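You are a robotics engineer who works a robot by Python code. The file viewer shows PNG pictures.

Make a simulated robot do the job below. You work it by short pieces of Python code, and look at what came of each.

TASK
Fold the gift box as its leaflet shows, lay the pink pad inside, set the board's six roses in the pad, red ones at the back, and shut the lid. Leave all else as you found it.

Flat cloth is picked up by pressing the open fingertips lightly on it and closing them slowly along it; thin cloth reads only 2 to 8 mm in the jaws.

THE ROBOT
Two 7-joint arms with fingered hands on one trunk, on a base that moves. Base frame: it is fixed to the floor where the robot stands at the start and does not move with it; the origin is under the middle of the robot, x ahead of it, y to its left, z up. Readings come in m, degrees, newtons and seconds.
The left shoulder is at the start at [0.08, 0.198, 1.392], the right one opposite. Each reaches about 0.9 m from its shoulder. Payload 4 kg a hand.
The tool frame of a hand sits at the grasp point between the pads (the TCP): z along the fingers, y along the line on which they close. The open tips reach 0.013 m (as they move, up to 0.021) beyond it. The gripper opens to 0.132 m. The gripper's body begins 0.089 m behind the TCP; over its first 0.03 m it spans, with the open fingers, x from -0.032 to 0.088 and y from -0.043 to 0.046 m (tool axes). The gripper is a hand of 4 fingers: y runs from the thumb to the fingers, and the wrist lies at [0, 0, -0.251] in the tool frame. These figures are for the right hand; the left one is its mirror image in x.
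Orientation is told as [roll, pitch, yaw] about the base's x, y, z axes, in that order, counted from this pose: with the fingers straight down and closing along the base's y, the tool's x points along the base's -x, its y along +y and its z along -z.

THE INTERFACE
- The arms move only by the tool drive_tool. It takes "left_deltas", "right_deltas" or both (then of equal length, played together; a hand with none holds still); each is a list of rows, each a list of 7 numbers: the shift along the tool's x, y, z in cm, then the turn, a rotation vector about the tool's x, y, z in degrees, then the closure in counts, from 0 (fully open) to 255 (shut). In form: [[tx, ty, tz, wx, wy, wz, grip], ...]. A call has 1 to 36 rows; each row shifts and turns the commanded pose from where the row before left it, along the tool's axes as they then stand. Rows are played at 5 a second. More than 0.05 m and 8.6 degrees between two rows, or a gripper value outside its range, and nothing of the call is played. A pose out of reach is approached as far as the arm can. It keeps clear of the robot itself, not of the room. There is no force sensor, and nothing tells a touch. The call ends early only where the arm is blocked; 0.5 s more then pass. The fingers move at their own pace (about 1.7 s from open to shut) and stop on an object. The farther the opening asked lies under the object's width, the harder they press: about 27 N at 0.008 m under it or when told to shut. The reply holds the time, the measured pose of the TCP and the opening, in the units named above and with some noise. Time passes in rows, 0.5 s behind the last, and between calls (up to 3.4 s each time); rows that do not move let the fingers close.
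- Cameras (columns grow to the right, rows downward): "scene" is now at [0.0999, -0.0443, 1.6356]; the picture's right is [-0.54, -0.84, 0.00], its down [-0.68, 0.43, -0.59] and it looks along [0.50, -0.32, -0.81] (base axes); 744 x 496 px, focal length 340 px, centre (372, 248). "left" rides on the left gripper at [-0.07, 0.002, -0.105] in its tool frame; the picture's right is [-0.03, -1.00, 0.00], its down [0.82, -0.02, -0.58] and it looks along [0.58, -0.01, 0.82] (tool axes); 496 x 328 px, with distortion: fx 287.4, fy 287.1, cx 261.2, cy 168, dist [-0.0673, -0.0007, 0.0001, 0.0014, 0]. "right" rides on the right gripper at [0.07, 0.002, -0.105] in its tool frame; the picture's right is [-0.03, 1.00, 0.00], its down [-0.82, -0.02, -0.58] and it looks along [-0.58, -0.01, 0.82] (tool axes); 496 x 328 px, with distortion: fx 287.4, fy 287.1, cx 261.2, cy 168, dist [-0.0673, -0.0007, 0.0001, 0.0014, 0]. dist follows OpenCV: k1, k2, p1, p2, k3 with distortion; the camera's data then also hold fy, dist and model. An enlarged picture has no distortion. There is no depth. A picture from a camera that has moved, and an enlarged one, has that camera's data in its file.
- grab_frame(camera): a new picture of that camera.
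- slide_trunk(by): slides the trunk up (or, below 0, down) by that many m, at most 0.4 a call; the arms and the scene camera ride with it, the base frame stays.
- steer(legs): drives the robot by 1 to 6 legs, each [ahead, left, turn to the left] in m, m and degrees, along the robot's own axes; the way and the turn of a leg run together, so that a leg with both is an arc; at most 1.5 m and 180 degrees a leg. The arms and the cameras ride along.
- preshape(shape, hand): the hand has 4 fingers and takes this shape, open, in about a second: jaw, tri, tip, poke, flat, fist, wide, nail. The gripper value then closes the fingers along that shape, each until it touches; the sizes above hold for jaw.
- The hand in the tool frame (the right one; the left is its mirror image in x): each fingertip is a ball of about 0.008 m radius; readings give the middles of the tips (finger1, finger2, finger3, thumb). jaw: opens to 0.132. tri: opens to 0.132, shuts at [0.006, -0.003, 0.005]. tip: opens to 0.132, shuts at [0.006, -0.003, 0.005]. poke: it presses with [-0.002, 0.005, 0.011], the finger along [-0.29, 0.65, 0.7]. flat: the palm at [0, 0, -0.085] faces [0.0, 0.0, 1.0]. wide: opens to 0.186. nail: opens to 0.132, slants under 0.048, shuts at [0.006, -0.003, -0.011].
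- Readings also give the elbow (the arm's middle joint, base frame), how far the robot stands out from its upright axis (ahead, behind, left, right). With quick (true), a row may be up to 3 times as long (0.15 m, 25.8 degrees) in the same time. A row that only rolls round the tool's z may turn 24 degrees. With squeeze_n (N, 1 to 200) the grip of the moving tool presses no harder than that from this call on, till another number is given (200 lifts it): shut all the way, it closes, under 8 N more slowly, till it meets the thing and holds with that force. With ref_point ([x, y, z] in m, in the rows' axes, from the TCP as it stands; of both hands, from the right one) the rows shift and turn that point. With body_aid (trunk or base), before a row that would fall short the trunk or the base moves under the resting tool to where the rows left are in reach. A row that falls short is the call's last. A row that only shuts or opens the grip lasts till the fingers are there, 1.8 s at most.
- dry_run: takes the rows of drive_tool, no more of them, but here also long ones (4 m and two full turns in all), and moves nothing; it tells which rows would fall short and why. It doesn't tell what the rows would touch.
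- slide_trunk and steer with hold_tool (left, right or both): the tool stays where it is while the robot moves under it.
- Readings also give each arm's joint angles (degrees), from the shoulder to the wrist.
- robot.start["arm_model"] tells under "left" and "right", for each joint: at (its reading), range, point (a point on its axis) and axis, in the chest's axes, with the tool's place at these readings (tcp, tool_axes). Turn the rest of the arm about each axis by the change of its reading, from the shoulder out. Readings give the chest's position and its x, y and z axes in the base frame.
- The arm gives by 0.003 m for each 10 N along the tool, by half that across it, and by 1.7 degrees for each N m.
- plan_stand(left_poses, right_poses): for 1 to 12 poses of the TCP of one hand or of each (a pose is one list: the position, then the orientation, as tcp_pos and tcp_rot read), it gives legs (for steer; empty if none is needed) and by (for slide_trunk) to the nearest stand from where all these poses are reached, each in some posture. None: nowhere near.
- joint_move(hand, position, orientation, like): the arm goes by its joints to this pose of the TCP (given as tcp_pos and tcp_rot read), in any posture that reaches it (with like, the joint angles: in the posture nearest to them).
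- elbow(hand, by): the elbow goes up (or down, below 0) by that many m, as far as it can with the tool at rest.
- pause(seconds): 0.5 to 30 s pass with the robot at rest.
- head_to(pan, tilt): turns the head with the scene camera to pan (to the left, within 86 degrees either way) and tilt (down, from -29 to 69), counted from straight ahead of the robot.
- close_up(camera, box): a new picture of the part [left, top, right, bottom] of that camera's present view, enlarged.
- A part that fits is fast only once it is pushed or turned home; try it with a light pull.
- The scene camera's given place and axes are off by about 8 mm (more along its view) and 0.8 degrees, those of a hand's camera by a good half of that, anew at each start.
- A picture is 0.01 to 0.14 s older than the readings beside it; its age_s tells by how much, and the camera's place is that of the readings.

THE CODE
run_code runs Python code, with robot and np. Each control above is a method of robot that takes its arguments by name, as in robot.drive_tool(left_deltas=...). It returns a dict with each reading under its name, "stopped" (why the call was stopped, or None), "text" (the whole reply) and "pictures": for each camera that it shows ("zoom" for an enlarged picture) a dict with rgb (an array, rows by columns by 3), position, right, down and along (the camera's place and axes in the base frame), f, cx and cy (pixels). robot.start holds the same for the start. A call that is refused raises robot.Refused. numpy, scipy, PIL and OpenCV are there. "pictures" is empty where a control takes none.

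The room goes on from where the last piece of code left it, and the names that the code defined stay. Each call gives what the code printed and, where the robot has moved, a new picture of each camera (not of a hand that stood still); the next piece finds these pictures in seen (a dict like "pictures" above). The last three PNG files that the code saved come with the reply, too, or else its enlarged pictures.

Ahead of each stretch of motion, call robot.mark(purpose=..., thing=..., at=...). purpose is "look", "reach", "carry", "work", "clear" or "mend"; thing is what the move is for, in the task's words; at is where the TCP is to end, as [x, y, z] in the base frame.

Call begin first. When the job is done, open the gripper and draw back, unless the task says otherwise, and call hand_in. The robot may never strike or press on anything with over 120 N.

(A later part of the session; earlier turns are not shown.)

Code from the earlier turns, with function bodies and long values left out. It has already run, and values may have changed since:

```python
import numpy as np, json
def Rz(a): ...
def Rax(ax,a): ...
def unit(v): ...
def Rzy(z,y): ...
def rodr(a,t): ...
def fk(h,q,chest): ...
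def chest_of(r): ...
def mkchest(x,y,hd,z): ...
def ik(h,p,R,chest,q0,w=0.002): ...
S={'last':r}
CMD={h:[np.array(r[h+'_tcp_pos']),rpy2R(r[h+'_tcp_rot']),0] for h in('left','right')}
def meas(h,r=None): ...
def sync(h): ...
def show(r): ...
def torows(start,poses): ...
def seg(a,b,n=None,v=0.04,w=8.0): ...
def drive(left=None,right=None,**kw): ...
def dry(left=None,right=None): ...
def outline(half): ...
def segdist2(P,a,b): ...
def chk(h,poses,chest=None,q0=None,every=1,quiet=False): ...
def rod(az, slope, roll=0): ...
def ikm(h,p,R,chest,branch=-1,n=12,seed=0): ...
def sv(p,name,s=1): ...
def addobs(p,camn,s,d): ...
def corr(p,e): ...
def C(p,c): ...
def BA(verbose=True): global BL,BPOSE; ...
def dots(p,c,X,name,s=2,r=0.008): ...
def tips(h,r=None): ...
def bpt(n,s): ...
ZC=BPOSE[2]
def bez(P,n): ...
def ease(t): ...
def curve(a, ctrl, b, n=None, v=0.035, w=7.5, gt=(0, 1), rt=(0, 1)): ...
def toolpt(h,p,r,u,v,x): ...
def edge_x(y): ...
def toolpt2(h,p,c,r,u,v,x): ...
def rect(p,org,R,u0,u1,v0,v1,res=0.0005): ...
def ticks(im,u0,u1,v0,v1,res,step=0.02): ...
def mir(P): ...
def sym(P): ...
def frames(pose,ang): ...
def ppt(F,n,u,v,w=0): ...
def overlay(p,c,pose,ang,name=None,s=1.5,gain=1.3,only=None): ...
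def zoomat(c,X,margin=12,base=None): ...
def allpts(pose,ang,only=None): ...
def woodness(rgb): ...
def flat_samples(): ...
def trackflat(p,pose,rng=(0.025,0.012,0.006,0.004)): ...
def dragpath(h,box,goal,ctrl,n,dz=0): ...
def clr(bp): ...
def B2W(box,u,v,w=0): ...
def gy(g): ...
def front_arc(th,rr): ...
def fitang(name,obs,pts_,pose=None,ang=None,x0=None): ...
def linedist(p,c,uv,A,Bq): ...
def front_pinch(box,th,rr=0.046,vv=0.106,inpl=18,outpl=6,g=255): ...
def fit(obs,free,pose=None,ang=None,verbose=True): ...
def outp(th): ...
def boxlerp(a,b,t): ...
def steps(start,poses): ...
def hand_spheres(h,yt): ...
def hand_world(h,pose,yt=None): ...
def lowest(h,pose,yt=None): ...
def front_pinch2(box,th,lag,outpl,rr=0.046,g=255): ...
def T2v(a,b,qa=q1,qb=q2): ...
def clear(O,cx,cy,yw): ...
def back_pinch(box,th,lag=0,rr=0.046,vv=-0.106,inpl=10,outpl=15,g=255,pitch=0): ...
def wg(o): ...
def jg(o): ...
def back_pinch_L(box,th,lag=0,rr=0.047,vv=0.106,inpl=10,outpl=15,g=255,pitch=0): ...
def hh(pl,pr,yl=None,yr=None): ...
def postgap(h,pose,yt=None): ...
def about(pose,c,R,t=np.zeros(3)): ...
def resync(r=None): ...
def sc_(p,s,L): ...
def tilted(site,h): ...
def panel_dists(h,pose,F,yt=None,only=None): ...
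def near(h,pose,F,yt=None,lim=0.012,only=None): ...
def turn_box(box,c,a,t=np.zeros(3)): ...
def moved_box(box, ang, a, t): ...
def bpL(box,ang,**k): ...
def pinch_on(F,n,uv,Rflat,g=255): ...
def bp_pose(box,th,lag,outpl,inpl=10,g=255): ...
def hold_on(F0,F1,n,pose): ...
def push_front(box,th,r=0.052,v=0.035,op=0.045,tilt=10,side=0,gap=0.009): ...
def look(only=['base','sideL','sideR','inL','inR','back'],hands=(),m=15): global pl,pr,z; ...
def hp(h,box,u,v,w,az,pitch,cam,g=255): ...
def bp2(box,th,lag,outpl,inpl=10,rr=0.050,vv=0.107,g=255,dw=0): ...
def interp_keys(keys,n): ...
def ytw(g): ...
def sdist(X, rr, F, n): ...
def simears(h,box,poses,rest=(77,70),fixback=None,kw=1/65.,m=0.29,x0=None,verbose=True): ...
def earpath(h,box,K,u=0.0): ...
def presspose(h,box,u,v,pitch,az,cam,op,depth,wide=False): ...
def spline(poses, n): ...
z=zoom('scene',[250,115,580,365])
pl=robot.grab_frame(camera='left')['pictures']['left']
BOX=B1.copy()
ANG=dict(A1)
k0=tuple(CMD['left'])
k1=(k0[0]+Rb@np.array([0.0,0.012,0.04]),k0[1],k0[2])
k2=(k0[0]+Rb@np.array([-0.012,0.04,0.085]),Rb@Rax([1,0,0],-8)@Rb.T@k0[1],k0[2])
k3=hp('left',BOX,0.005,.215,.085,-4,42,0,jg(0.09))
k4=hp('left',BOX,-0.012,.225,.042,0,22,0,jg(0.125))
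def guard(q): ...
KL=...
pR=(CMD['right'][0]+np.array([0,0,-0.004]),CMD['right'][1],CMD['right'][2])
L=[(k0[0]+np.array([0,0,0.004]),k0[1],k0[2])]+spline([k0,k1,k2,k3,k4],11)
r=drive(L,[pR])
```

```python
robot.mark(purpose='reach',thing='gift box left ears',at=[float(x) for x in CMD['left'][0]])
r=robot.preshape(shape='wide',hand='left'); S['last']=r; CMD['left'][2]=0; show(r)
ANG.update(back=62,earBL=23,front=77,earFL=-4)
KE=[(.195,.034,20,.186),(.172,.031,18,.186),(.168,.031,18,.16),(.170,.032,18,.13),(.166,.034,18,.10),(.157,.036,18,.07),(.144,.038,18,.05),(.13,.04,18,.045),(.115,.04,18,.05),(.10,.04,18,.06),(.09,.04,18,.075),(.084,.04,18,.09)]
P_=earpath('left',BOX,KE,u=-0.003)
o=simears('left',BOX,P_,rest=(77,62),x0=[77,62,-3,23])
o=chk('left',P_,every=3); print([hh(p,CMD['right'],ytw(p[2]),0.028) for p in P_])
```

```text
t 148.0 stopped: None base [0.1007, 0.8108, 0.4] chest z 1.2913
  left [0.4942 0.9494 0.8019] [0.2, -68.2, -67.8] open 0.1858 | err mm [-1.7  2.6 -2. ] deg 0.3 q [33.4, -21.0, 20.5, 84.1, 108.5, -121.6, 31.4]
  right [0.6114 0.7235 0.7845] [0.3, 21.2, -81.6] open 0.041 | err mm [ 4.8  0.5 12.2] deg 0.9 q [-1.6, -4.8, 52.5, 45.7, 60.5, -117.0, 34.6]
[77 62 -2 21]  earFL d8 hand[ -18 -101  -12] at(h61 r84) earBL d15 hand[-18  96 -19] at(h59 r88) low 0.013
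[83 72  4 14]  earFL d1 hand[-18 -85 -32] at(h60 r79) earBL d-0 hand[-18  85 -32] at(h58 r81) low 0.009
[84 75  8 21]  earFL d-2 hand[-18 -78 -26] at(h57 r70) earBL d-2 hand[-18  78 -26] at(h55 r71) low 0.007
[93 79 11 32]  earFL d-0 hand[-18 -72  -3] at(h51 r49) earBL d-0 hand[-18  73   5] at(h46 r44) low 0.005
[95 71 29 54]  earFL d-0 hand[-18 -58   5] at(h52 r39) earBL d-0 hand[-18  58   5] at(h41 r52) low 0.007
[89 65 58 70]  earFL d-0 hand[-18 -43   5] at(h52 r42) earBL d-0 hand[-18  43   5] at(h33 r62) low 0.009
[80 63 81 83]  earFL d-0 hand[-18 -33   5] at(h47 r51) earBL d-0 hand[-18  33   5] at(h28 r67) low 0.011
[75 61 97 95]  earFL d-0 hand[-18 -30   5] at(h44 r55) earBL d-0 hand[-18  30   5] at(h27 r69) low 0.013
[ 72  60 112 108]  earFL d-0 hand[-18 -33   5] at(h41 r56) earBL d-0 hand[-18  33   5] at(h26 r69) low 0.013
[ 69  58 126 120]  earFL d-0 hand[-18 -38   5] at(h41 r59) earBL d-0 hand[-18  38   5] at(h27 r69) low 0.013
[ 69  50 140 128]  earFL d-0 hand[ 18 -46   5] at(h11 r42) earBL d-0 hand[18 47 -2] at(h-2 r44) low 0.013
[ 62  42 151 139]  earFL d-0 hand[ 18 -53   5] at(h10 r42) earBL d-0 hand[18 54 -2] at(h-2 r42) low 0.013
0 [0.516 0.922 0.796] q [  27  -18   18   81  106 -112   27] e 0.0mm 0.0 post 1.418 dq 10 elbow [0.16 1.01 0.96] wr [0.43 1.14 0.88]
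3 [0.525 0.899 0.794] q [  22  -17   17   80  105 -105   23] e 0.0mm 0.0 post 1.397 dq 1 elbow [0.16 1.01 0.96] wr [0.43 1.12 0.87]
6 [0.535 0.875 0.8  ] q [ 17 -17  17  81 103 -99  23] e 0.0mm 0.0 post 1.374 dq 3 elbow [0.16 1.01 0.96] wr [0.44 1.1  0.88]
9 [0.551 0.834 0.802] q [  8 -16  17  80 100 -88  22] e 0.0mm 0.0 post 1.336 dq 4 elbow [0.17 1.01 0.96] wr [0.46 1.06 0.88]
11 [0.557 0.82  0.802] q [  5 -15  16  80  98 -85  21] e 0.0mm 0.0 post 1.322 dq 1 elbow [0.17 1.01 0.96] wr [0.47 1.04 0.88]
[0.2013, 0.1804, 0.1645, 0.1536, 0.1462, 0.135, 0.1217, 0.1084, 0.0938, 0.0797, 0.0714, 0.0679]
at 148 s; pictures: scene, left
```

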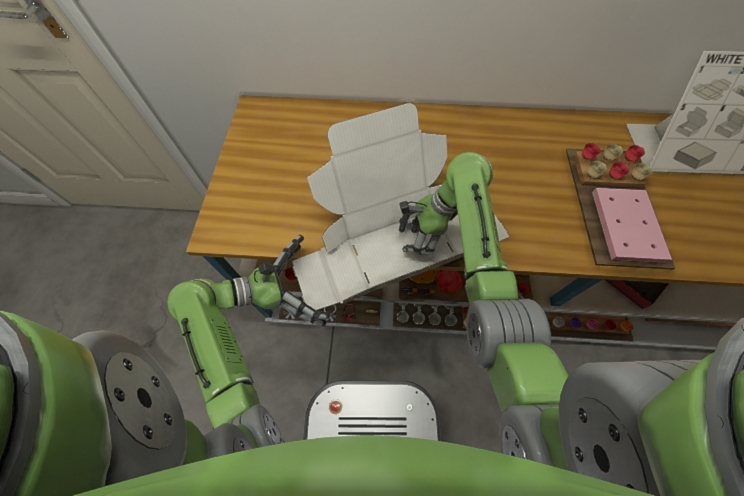

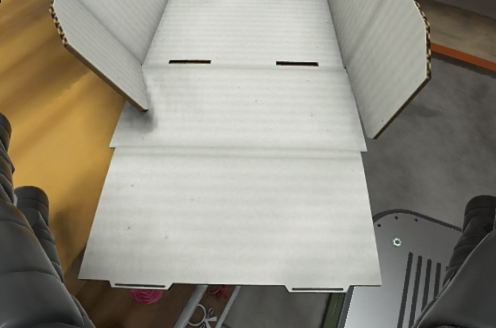

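```python
def earpath2(h,box,K): return [hp(h,box,u,v,w,0,pt,0,g=wg(op)) for u,v,w,pt,op in K]
KE=[(-.006,.195,.034,20,.186),(-.006,.172,.032,18,.186),(-.004,.167,.032,18,.16),(-.001,.169,.033,18,.135),(.002,.166,.036,18,.11),(.005,.159,.040,18,.085),(.008,.147,.044,18,.066),(.010,.132,.048,18,.06),(.010,.116,.05,18,.064),(.010,.101,.051,18,.074),(.010,.090,.051,18,.088),(.010,.083,.051,18,.10)]
P_=earpath2('left',BOX,KE)
o=simears('left',BOX,P_,rest=(77,62),x0=[77,62,-3,23])
for p,x in zip(P_,o): print(near('left',p,frames(BOX,{'front':x[0],'back':x[1]}),yt=ytw(p[2]),only=['lid','wingL','back','front'],lim=0.015),end=' ')
```

```text
[77 62 -2 21]  earFL d10 hand[-18 -96 -19] at(h63 r90) earBL d13 hand[-18  96 -19] at(h58 r89) low 0.013
[75 72  4 17]  earFL d0 hand[-18 -85 -32] at(h62 r80) earBL d0 hand[-18  90 -25] at(h58 r73) low 0.010
[92 82  7 46]  earFL d3 hand[-18 -73 -35] at(h61 r77) earBL d26 hand[-18  88  -4] at(h52 r33) low 0.008
[93 71 10 35]  earFL d-0 hand[-18 -74  -4] at(h52 r49) earBL d-0 hand[-18  76   4] at(h47 r45) low 0.006
[95 75 28 44]  earFL d-0 hand[-18 -63   5] at(h54 r39) earBL d-0 hand[-18  63   5] at(h48 r44) low 0.009
[92 71 54 61]  earFL d-0 hand[-18 -50   5] at(h58 r41) earBL d-0 hand[-18  50   5] at(h47 r49) low 0.013
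[80 65 79 78]  earFL d-0 hand[-18 -41   5] at(h53 r55) earBL d-0 hand[-18  41   5] at(h44 r53) low 0.017
[76 61 94 95]  earFL d-0 hand[-18 -38   5] at(h51 r62) earBL d-0 hand[-18  38   5] at(h43 r55) low 0.021
[ 72  57 108 110]  earFL d-0 hand[-18 -40   5] at(h50 r64) earBL d-0 hand[-18  40   5] at(h42 r58) low 0.023
[ 70  57 121 127]  earFL d-0 hand[-18 -45   5] at(h49 r67) earBL d-0 hand[18 45  5] at(h17 r38) low 0.024
[ 68  49 131 142]  earFL d-0 hand[ 18 -52   5] at(h19 r50) earBL d-0 hand[18 52  5] at(h16 r41) low 0.024
[ 66  41 141 149]  earFL d-0 hand[ 18 -58   5] at(h19 r50) earBL d-0 hand[18 58  5] at(h16 r44) low 0.024
{} {} {} {} {} {} {} {} {} {} {} {}
at 148 s; pictures: none, as the robot has not moved
```

```python
def resample(K,n):
    K=np.array(K,float); t=np.linspace(0,len(K)-1,n)
    return np.stack([np.interp(t,np.arange(len(K)),K[:,j]) for j in range(K.shape[1])],1)
off=np.array([0.0017,-0.0026,0.002])
def ofs(P,o): return [(p[0]+o,p[1],p[2]) for p in P]
L=ofs(earpath2('left',BOX,np.vstack([KE[:1],resample(KE[1:8],10)])),off)
steps(CMD['left'],L)
robot.mark(purpose='work',thing='gift box left ears',at=[float(x) for x in L[-1][0]])
r=drive(L)
ANG.update(back=61,earBL=95,front=76,earFL=94)
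look(only=['base','sideL','inL','back','wingL'],hands=['left'])
print(r['left_fingertips'])
```

```text
max step cm 3.4 deg 2.0
t 150.7 stopped: None base [0.1007, 0.8109, 0.4] chest z 1.2884
  left [0.5524 0.8699 0.8101] [-0.6, -72.1, -67.6] open 0.1195 | err mm [-0.7  3.5 -1.8] deg 0.4 q [15.1, -15.9, 18.1, 80.4, 102.9, -98.3, 25.0]
  right [0.6131 0.7238 0.7846] [0.5, 21.1, -81.5] open 0.0413 | err mm [ 6.5  0.8 12.3] deg 1.0 q [-1.5, -4.6, 52.4, 45.8, 60.3, -116.9, 34.4]
[[-0.0184, 0.0708, 0.0058], [0.0175, 0.0447, 0.0056], [0.0185, -0.075, 0.0038], [-0.018, -0.081, 0.0006]]
at 151 s; pictures: scene, left, a.png, b.png
```

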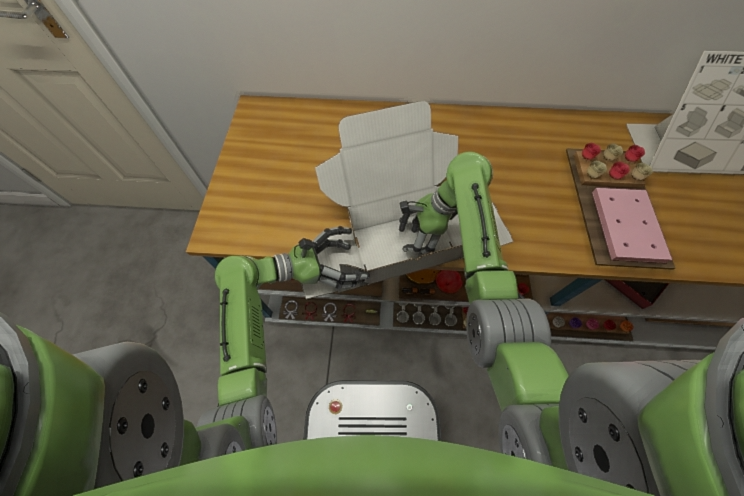

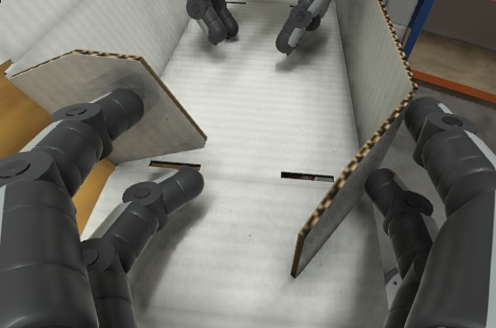

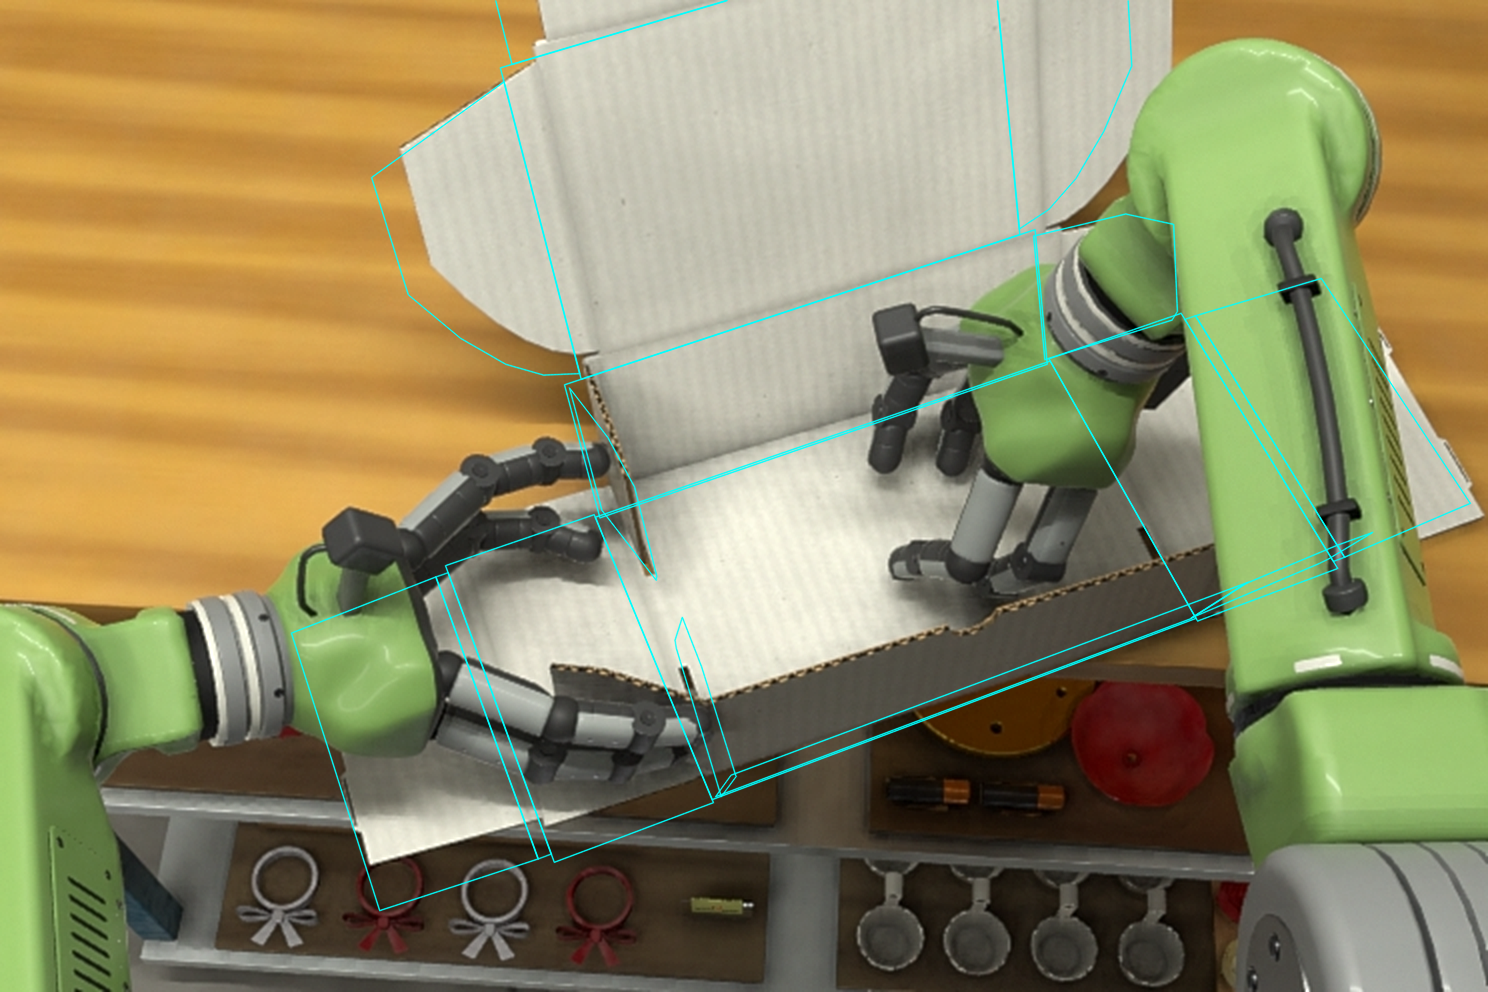

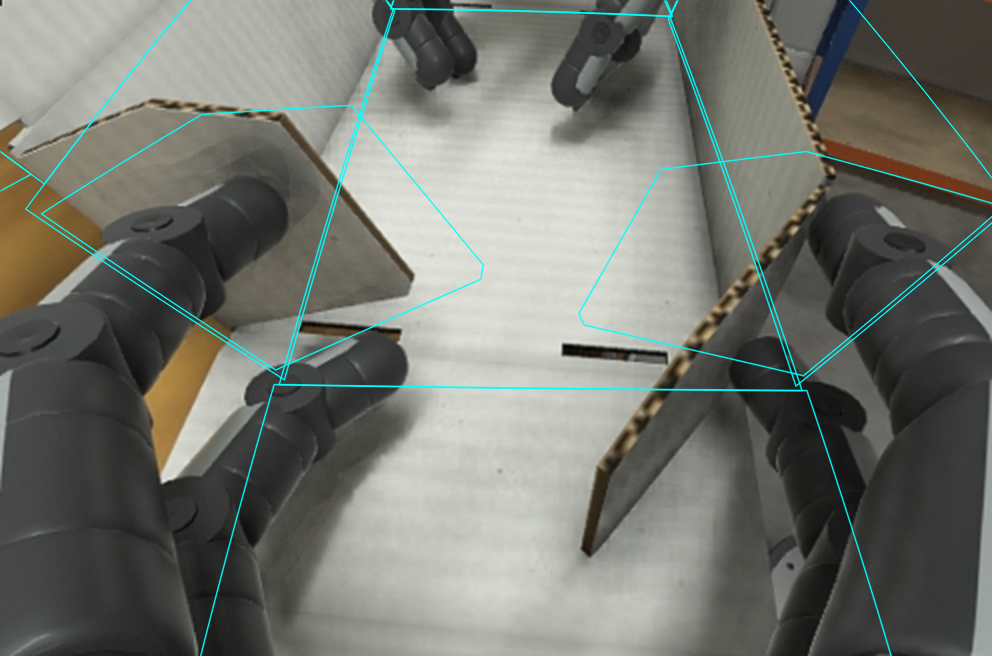

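```python
obs=sc_(z,2,[((369,864),'inL',(-0.0703,0.2705)),((1483,516),'inR',(-0.0703,-0.2705)),((400,150),'wingL',(0.2695,0.173)),((533,42),'lid',(0.298,0.11)),((760,438),'base',(0.076,0.12),(0.076,-0.12)),
 ((800,672),'front',(-0.149,0.118),(-0.149,-0.118)),((1150,567),'front',(-0.149,0.118),(-0.149,-0.118))])
obs+=[(pl,'left',(614/2,354/2),'base',(-0.0405,0.114)),(pl,'left',(350/2,331/2),'base',(0.0405,0.114)),(pl,'left',(280/2,118/2),'earBL',(0.131,0.189)),(pl,'left',(150/2,104/2),'earBL',(0.144,0.1645)),(pl,'left',(413/2,277/2),'earBL',(0.083,0.189)),
(pl,'left',(602/2,468/2),'earFL',(-0.131,0.189)),(pl,'left',(587/2,552/2),'earFL',(-0.083,0.189)),(pl,'left',(830/2,172/2),'front',(-0.149,0.118))]
B1,A1=fit(obs,['x','y','z','yaw','roll','pitch','back','earBL','front','earFL'],BOX,dict(ANG,earFL=35,front=98))
overlay(z,'scene',B1,A1,'a.png',2); overlay(pl,'left',B1,A1,'b.png',2,gain=1.0)
F=frames(B1,A1); T=tips('left'); print((T-B1[:3])@F['base'][0]); print((T-F['earFL'][1])@F['earFL'][0]); print((T-F['earBL'][1])@F['earBL'][0]); print((tips('right')-B1[:3])@F['base'][0])
```

```text
{'x': np.float64(603.8), 'y': np.float64(739.3), 'z': np.float64(762.4), 'yaw': np.float64(18.7), 'roll': np.float64(-0.6), 'pitch': np.float64(-1.7), 'back': np.float64(63.6), 'earBL': np.float64(86.0), 'front': np.float64(93.5), 'earFL': np.float64(40.5)} res mm [ 3.3 -2.1  0.3 -1.4  1.7 -3.4  1.3 -1.4  0.8  1.7  2.4  1.2  2.8 -0.9  2.9  1.3  1.5  0.1  0.1  1.3  2.9  1.   0.6  0.5 -0.9  2.8  3.7]
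[[ 0.0663  0.1323  0.0627]
 [ 0.0385  0.1424  0.0296]
 [-0.0811  0.1378  0.033 ]
 [-0.0855  0.129   0.0688]]
[[-0.1484  0.2184  0.094 ]
 [-0.1136  0.2094  0.0679]
 [-0.1096  0.1282 -0.02  ]
 [-0.1451  0.1171 -0.0192]]
[[ 0.1287  0.155  -0.0137]
 [ 0.0867  0.1658 -0.0231]
 [ 0.0366  0.2739 -0.011 ]
 [ 0.0667  0.2931 -0.0007]]
[[ 0.035  -0.0045  0.023 ]
 [ 0.0312 -0.0373  0.009 ]
 [-0.0261 -0.0277  0.0115]
 [-0.0192  0.0058  0.0255]]
at 151 s; pictures: a.png, b.png
```

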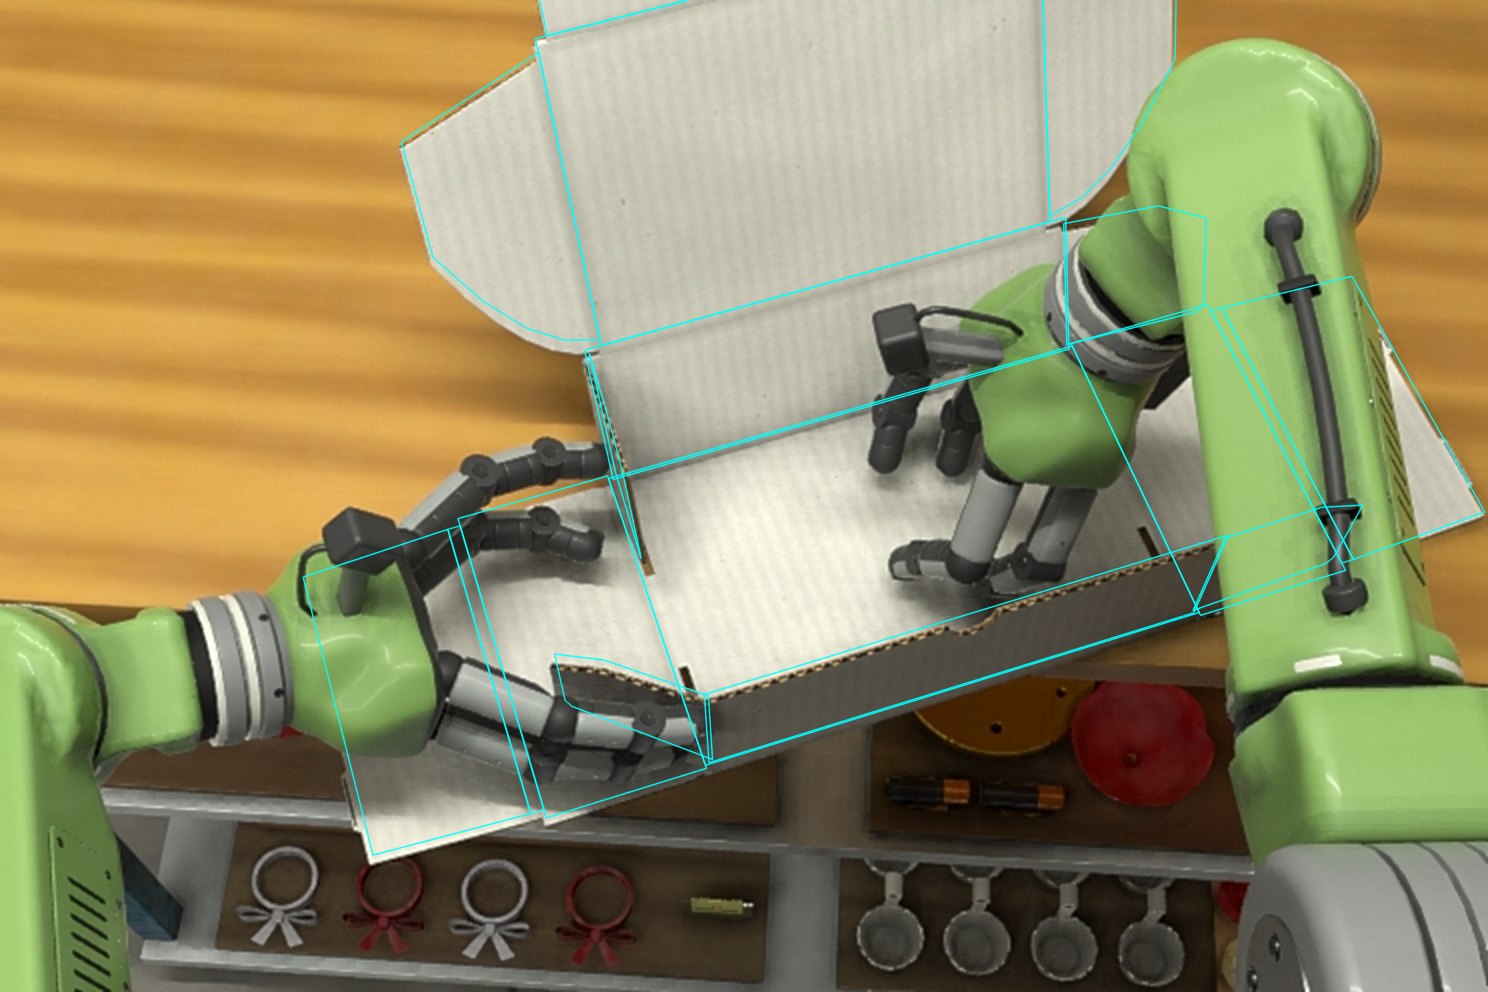

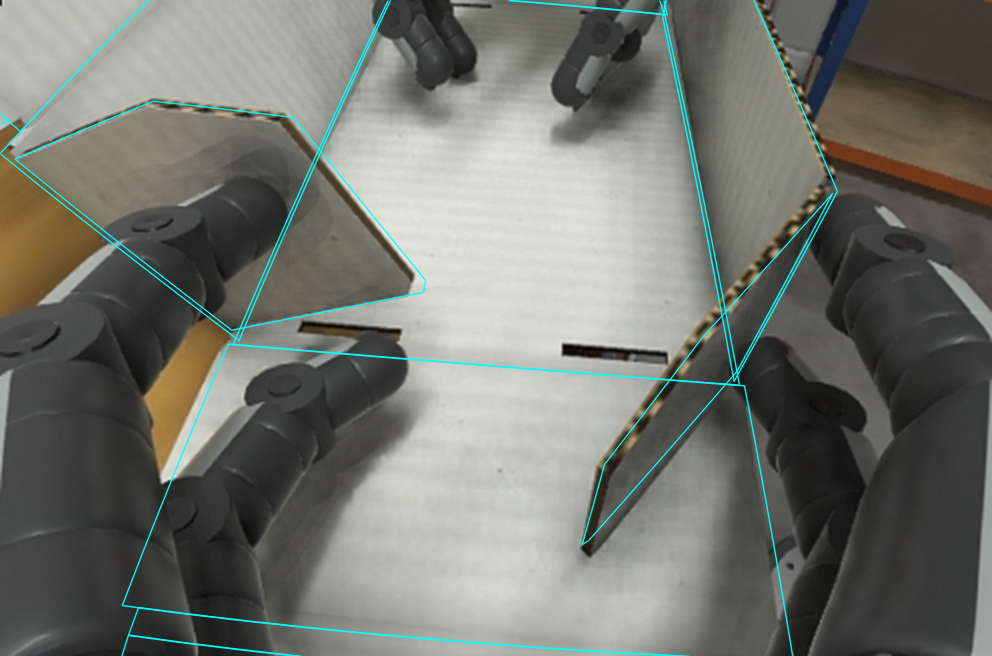

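```python
BOX=np.array([0.6025,0.740,ZC,19.0,0,0]); ANG=dict(A1); Rb=Rz(BOX[3])
k0=tuple(CMD['left'])
k1=ofs([hp('left',BOX,-0.022,.178,.044,5,18,0,wg(0.066))],off)[0]
k2=ofs([hp('left',BOX,-0.046,.198,.038,12,18,0,wg(0.066))],off)[0]
L=spline([k0,k1,k2],4)
robot.mark(purpose='mend',thing='gift box left ears',at=[float(x) for x in L[-1][0]])
r=drive(L)
ANG.update(back=62,earBL=43,front=78,earFL=20)
look(only=['base','sideL','inL','back','wingL'],hands=['left'])
print(r['left_fingertips'])
```

```text
t 152.6 stopped: None base [0.1007, 0.8108, 0.4] chest z 1.2902
  left [0.4961 0.9111 0.8008] [-0.6, -72.1, -58.8] open 0.0654 | err mm [-0.1  1.5 -1.1] deg 0.4 q [27.7, -27.9, 18.2, 88.9, 104.4, -101.6, 22.2]
  right [0.6128 0.7236 0.7845] [0.2, 21.1, -81.5] open 0.0406 | err mm [ 6.2  0.6 12.2] deg 0.9 q [-1.6, -4.4, 52.3, 45.4, 60.5, -117.1, 34.5]
[[-0.0181, 0.0401, 0.0049], [0.0181, 0.0397, 0.005], [0.0182, -0.0407, 0.0047], [-0.0181, -0.041, 0.0051]]
at 153 s; pictures: scene, left, a.png, b.png
```

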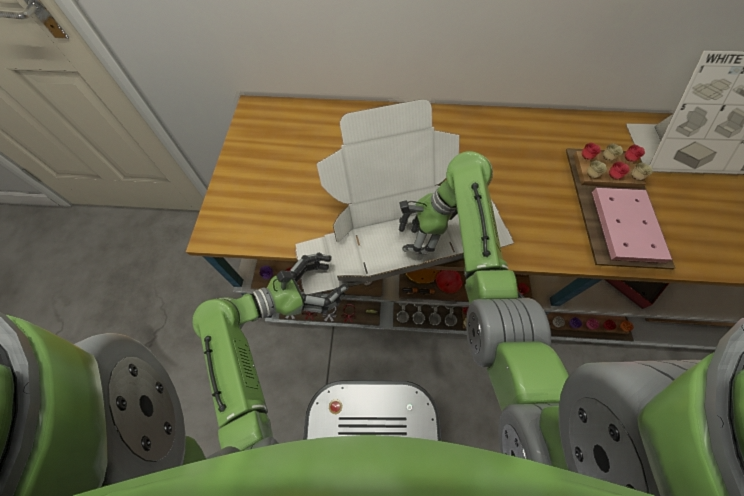

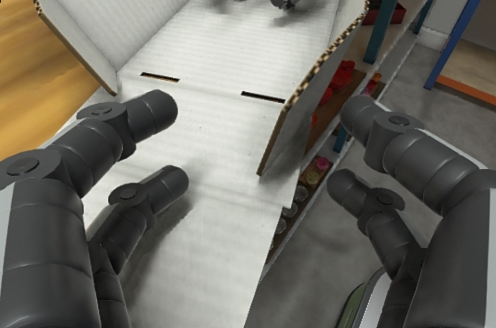

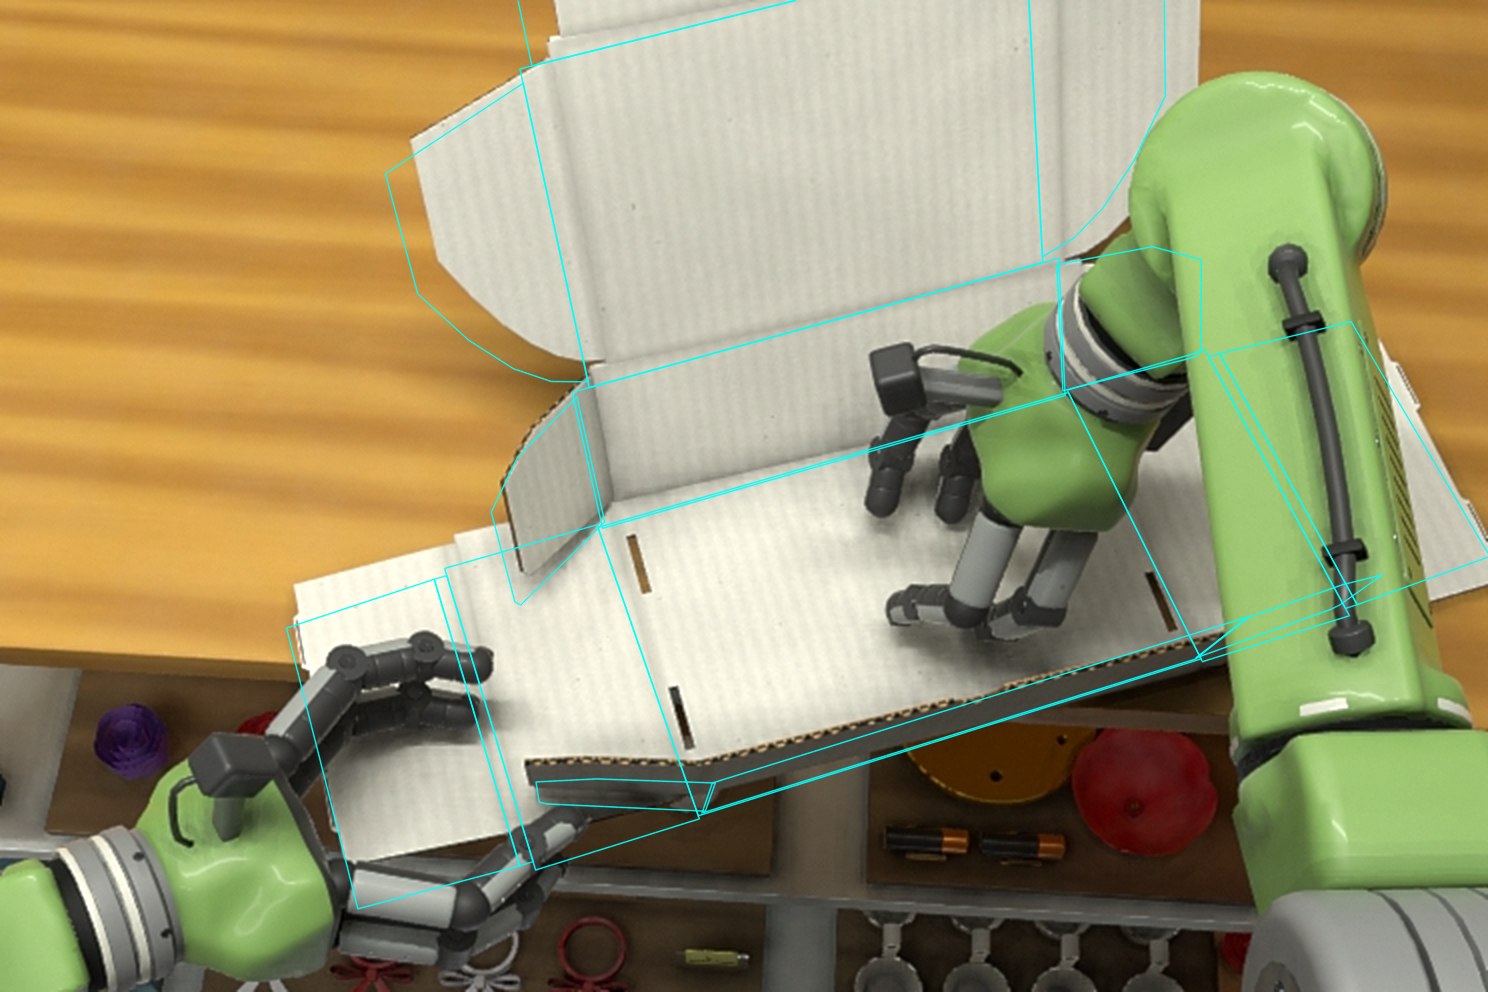

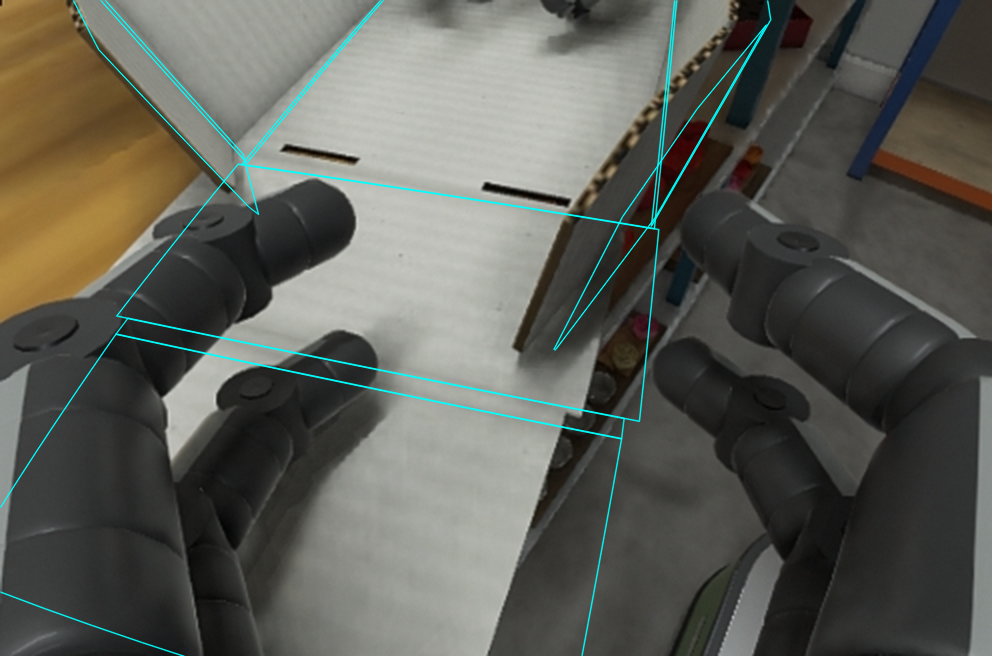

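```python
obs=sc_(z,2,[((294,584),'inL',(0.0703,0.2705)),((455,535),'sideL',(0.0775,0.194)),((410,141),'wingL',(0.2695,0.173)),((549,38),'lid',(0.298,0.11)),((639,564),'base',(0.0405,0.114)),((681,717),'base',(-0.0405,0.114)),((1162,601),'base',(-0.0405,-0.114)),
 ((800,739),'front',(-0.149,0.118),(-0.149,-0.118)),((1150,651),'front',(-0.149,0.118),(-0.149,-0.118)),((527,762),'earFL',(-0.131,0.189)),((503,483),'earBL',(0.131,0.189)),((524,571),'earBL',(0.083,0.189))])
obs+=[(pl,'left',(527/2,194/2),'base',(-0.0405,0.114)),(pl,'left',(320/2,154/2),'base',(0.0405,0.114)),(pl,'left',(518/2,350/2),'earFL',(-0.083,0.189)),(pl,'left',(568/2,220/2),'earFL',(-0.131,0.189)),(pl,'left',(583/2,417/2),'sideL',(-0.0775,0.194))]
B1,A1=fit(obs,['x','y','z','yaw','roll','pitch','back','earBL','front','earFL'],BOX,ANG)
BOX=B1.copy(); BOX[4:]=0; BOX[2]=ZC; ANG=dict(A1); Rb=Rz(BOX[3]); F=frames(BOX,ANG)
print((tips('left')-BOX[:3])@Rb); print((tips('right')-BOX[:3])@Rb)
for n,s in(('earFL',-1),('earBL',1)): print(n,[(ppt(F,n,s*a,0.189)-BOX[:3])@Rb for a in(0.083,0.131)])
```

```text
{'x': np.float64(607.1), 'y': np.float64(737.5), 'z': np.float64(763.1), 'yaw': np.float64(15.6), 'roll': np.float64(-0.0), 'pitch': np.float64(-1.2), 'back': np.float64(61.8), 'earBL': np.float64(45.3), 'front': np.float64(79.4), 'earFL': np.float64(16.6)} res mm [ 0.   0.9 -0.3 -0.1  0.3 -0.9 -0.4  0.8  0.1 -0.   0.4  1.4 -0.3  0.5  0.4 -0.  -0.5  0.2  0.2 -0.2 -0.4  0.5 -0.6 -0.1 -0.1 -1.3 -0.2 -0.6  0.2  0.1 -0.1 -0.9]
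[[-0.0188  0.1976  0.0545]
 [-0.0221  0.2081  0.02  ]
 [-0.0999  0.1876  0.0203]
 [-0.097   0.1764  0.0547]]
[[ 0.0315  0.0002  0.0243]
 [ 0.0276 -0.0336  0.0112]
 [-0.0279 -0.0261  0.0109]
 [-0.0233  0.0074  0.0254]]
earFL [array([-0.0562,  0.1857,  0.0098]), array([-0.0651,  0.1857,  0.057 ])]
earBL [array([0.0336, 0.1669, 0.0297]), array([0.0563, 0.1669, 0.072 ])]
at 153 s; pictures: none, as the robot has not moved
```

```python
def earpath3(h,box,K): return [hp(h,box,u,v,w,az,pt,0,g=wg(op)) for u,v,w,az,pt,op in K]
KE=[(-.048,.183,.038,13,18,.066),(-.032,.178,.039,16,18,.066),(-.014,.176,.041,19,18,.066),(.002,.175,.044,20,18,.066),(.016,.170,.046,18,18,.066),(.016,.152,.047,11,18,.066),(.012,.133,.048,5,18,.066),(.009,.114,.049,1,18,.068),(.008,.098,.049,0,18,.078),(.008,.086,.049,0,18,.09),(.008,.078,.049,0,18,.10)]
P_=earpath3('left',BOX,KE)
for p in P_[:5]:
    T=(p[0]+np.array([[sx,sy*.041,.005] for sy in(-1,1) for sx in(-.018,.018)])@p[1].T-BOX[:3])@Rb; print(np.round(T*1000).astype(int).tolist(),near('left',p,F,yt=.041,only=['earBL'],lim=0.03))
o=simears('left',BOX,P_,rest=(79,62),x0=[79,62,17,45])
```

```text
[[-86, 164, 54], [-88, 175, 19], [-6, 182, 54], [-8, 193, 19]] {}
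[[-69, 157, 55], [-72, 167, 20], [10, 179, 55], [7, 190, 20]] {'earBL': (26, (-18, 41, 5))}
[[-49, 153, 57], [-53, 163, 22], [28, 180, 57], [25, 190, 22]] {'earBL': (13, (-18, 41, 5))}
[[-33, 151, 60], [-37, 162, 25], [44, 179, 60], [40, 190, 25]] {'earBL': (4, (-18, 41, 5))}
[[-20, 148, 62], [-23, 158, 27], [58, 173, 62], [55, 183, 27]] {'earBL': (-2, (-18, 41, 5))}
[79 62 12 40]  earFL d-0 hand[-18 -41   5] at(h55 r46) earBL d43 hand[18 41  5] at(h-22 r113) low 0.011
[99 62 12 19]  earFL d-0 hand[-18 -41   5] at(h56 r39) earBL d42 hand[18 43 -2] at(h-12 r100) low 0.012
[93 62 45 19]  earFL d-0 hand[-18 -41   5] at(h59 r42) earBL d25 hand[18 41  5] at(h-4 r88) low 0.014
[89 62 62 19]  earFL d-0 hand[-18 -41   5] at(h60 r55) earBL d11 hand[18 41  5] at(h6 r83) low 0.017
[84 74 72 40]  earFL d-0 hand[-18 -41   5] at(h56 r69) earBL d-0 hand[-18  41   5] at(h55 r65) low 0.019
[81 74 83 58]  earFL d-0 hand[-18 -41   5] at(h54 r65) earBL d-0 hand[-18  41   5] at(h56 r47) low 0.020
[77 62 97 90]  earFL d-0 hand[-18 -41   5] at(h52 r61) earBL d-0 hand[-18  41   5] at(h47 r50) low 0.021
[ 73  57 112 112]  earFL d-0 hand[-18 -42   5] at(h50 r61) earBL d-0 hand[-18  42   5] at(h41 r57) low 0.022
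[ 70  57 126 131]  earFL d-0 hand[-18 -47   5] at(h49 r63) earBL d-0 hand[18 47  5] at(h15 r38) low 0.022
[ 71  48 138 145]  earFL d-0 hand[ 18 -53   5] at(h19 r49) earBL d-0 hand[18 53  5] at(h13 r43) low 0.022
[ 64  42 146 153]  earFL d-0 hand[ 18 -58   5] at(h17 r52) earBL d-0 hand[18 58  5] at(h14 r48) low 0.022
at 153 s; pictures: none, as the robot has not moved
```

```python
KE=[(-.048,.183,.038,13,18,.066),(-.032,.178,.039,17,18,.066),(-.014,.177,.041,21,18,.066),(.002,.177,.044,22,18,.066),(.017,.172,.046,19,18,.066),(.016,.153,.047,12,18,.066),(.012,.133,.048,5,18,.066),(.009,.114,.049,1,18,.066),(.008,.098,.049,0,18,.078),(.008,.086,.049,0,18,.09),(.008,.078,.049,0,18,.10)]
L=ofs(earpath3('left',BOX,KE[:8]),np.array([0.0005,-0.002,0.0015]))
steps(CMD['left'],L)
robot.mark(purpose='work',thing='gift box left ears',at=[float(x) for x in L[-1][0]])
r=drive(L)
ANG.update(back=57,earBL=112,front=73,earFL=112)
look(only=['base','sideL','inL','back','wingL'],hands=['left'])
print(r['left_fingertips'])
```

```text
max step cm 2.0 deg 7.0
t 154.7 stopped: None base [0.1007, 0.8108, 0.4] chest z 1.2918
  left [0.5868 0.8492 0.8113] [-0.6, -71.8, -73.0] open 0.0653 | err mm [ 1.2  1.5 -1.1] deg 0.3 q [10.6, -6.9, 17.8, 71.6, 103.2, -99.5, 25.1]
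  right [0.6132 0.7239 0.7841] [0.3, 21.1, -81.5] open 0.0416 | err mm [ 6.6  0.9 11.8] deg 1.0 q [-1.6, -4.6, 52.5, 45.7, 60.5, -117.1, 34.5]
[[-0.0181, 0.041, 0.0046], [0.0181, 0.0397, 0.005], [0.0182, -0.0407, 0.0047], [-0.0173, -0.0402, 0.0045]]
at 155 s; pictures: scene, left, a.png, b.png
```

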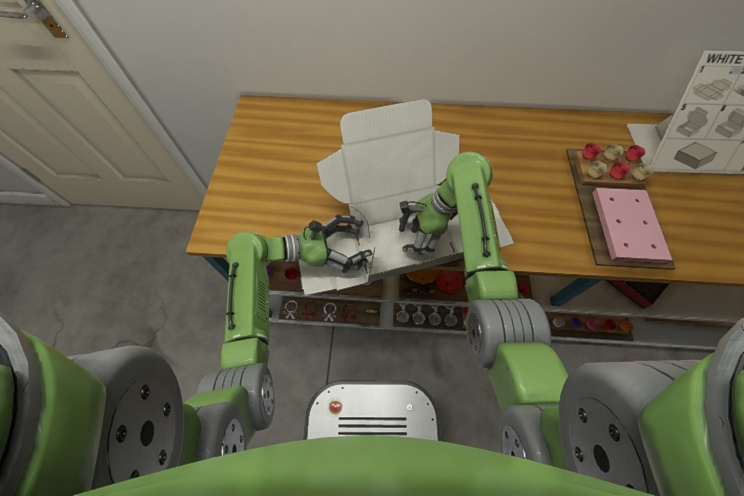

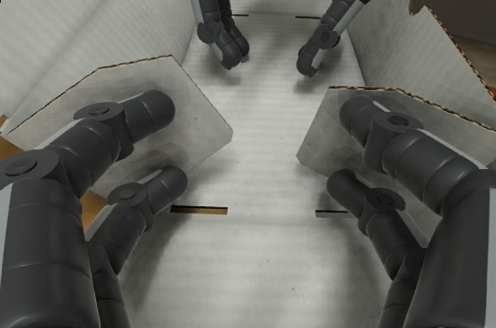

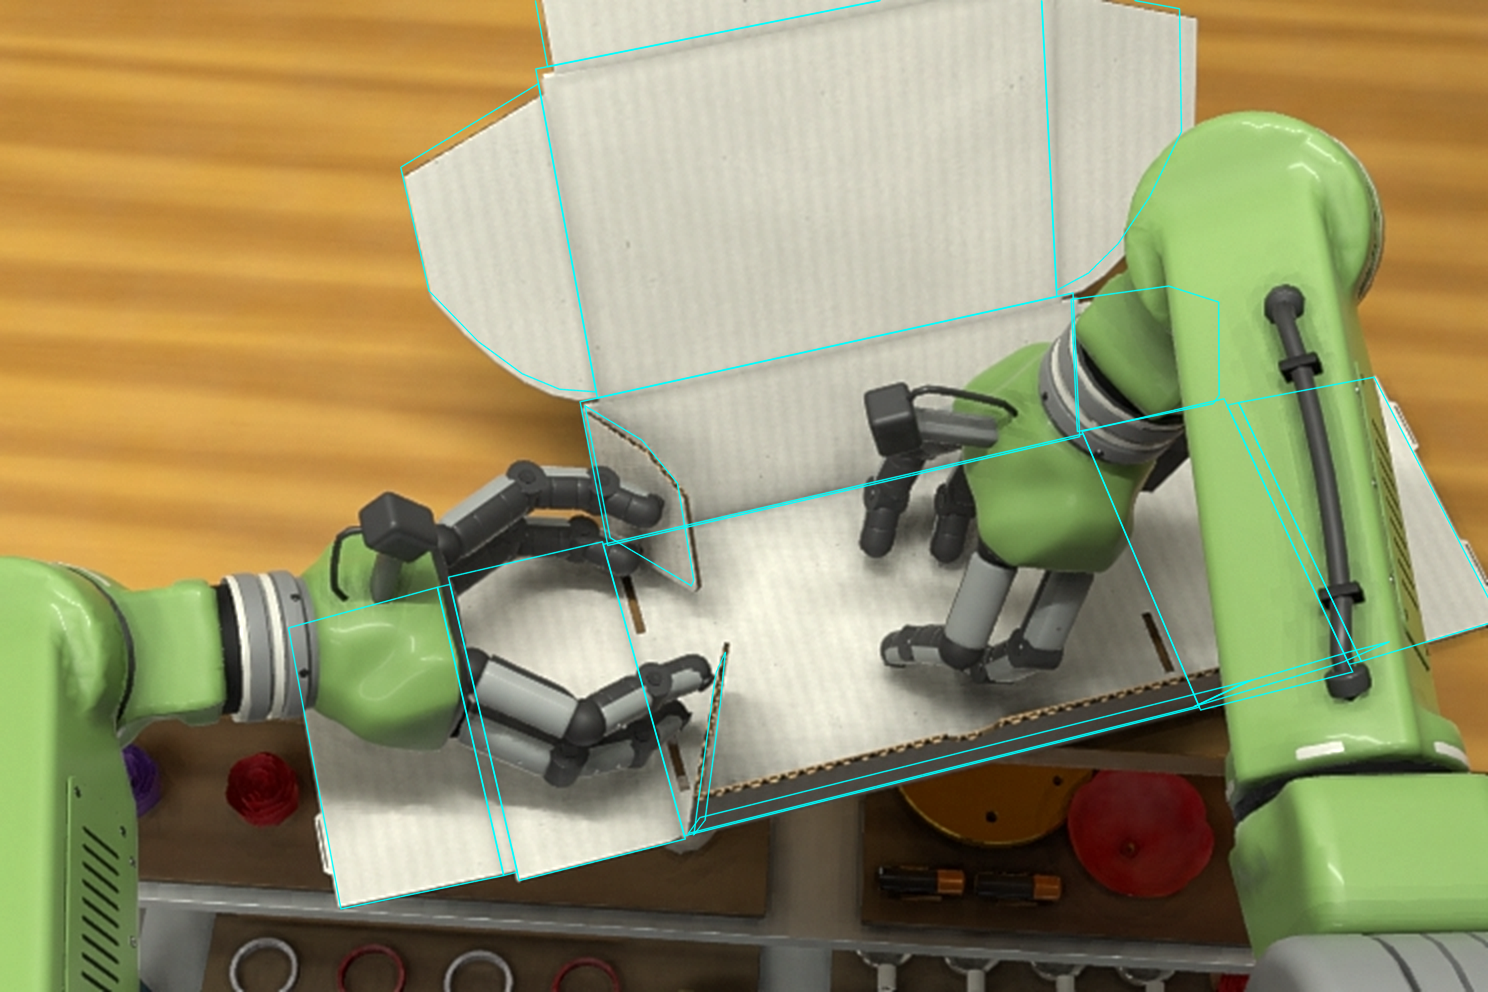

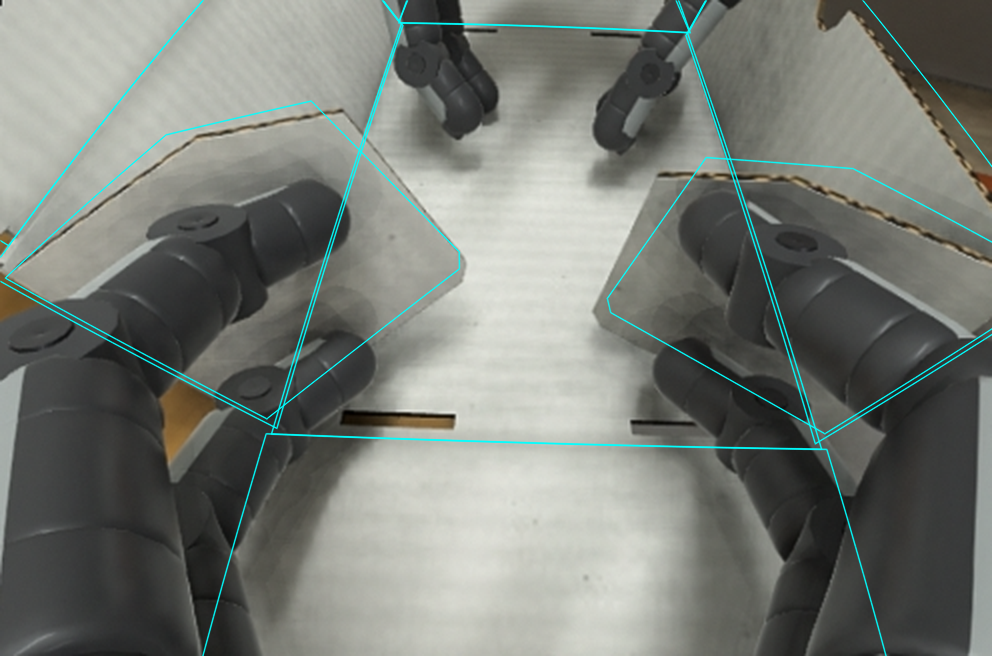

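```python
L=ofs(earpath3('left',BOX,KE[8:]),np.array([-0.0005,-0.002,0.0015]))
robot.mark(purpose='work',thing='gift box left ears',at=[float(x) for x in L[-1][0]])
r=drive(L)
ANG.update(back=52,earBL=145,front=70,earFL=143)
look(only=['base','sideL','inL','back','wingL'],hands=['left'])
print(r['left_fingertips'])
```

```text
t 156.1 stopped: None base [0.1007, 0.8108, 0.4] chest z 1.2918
  left [0.5949 0.8156 0.8113] [-0.6, -71.9, -74.0] open 0.102 | err mm [ 1.6  2.8 -1.1] deg 0.3 q [4.8, -5.2, 17.2, 70.2, 101.0, -93.4, 23.7]
  right [0.613  0.7237 0.7846] [0.1, 21.1, -81.6] open 0.0413 | err mm [ 6.4  0.7 12.3] deg 0.9 q [-1.6, -4.5, 52.5, 45.5, 60.5, -117.3, 34.7]
[[-0.0183, 0.058, 0.0057], [0.0182, 0.065, 0.0049], [0.0189, -0.0571, 0.0057], [-0.0198, -0.0651, 0.0038]]
at 156 s; pictures: scene, left, a.png, b.png
```

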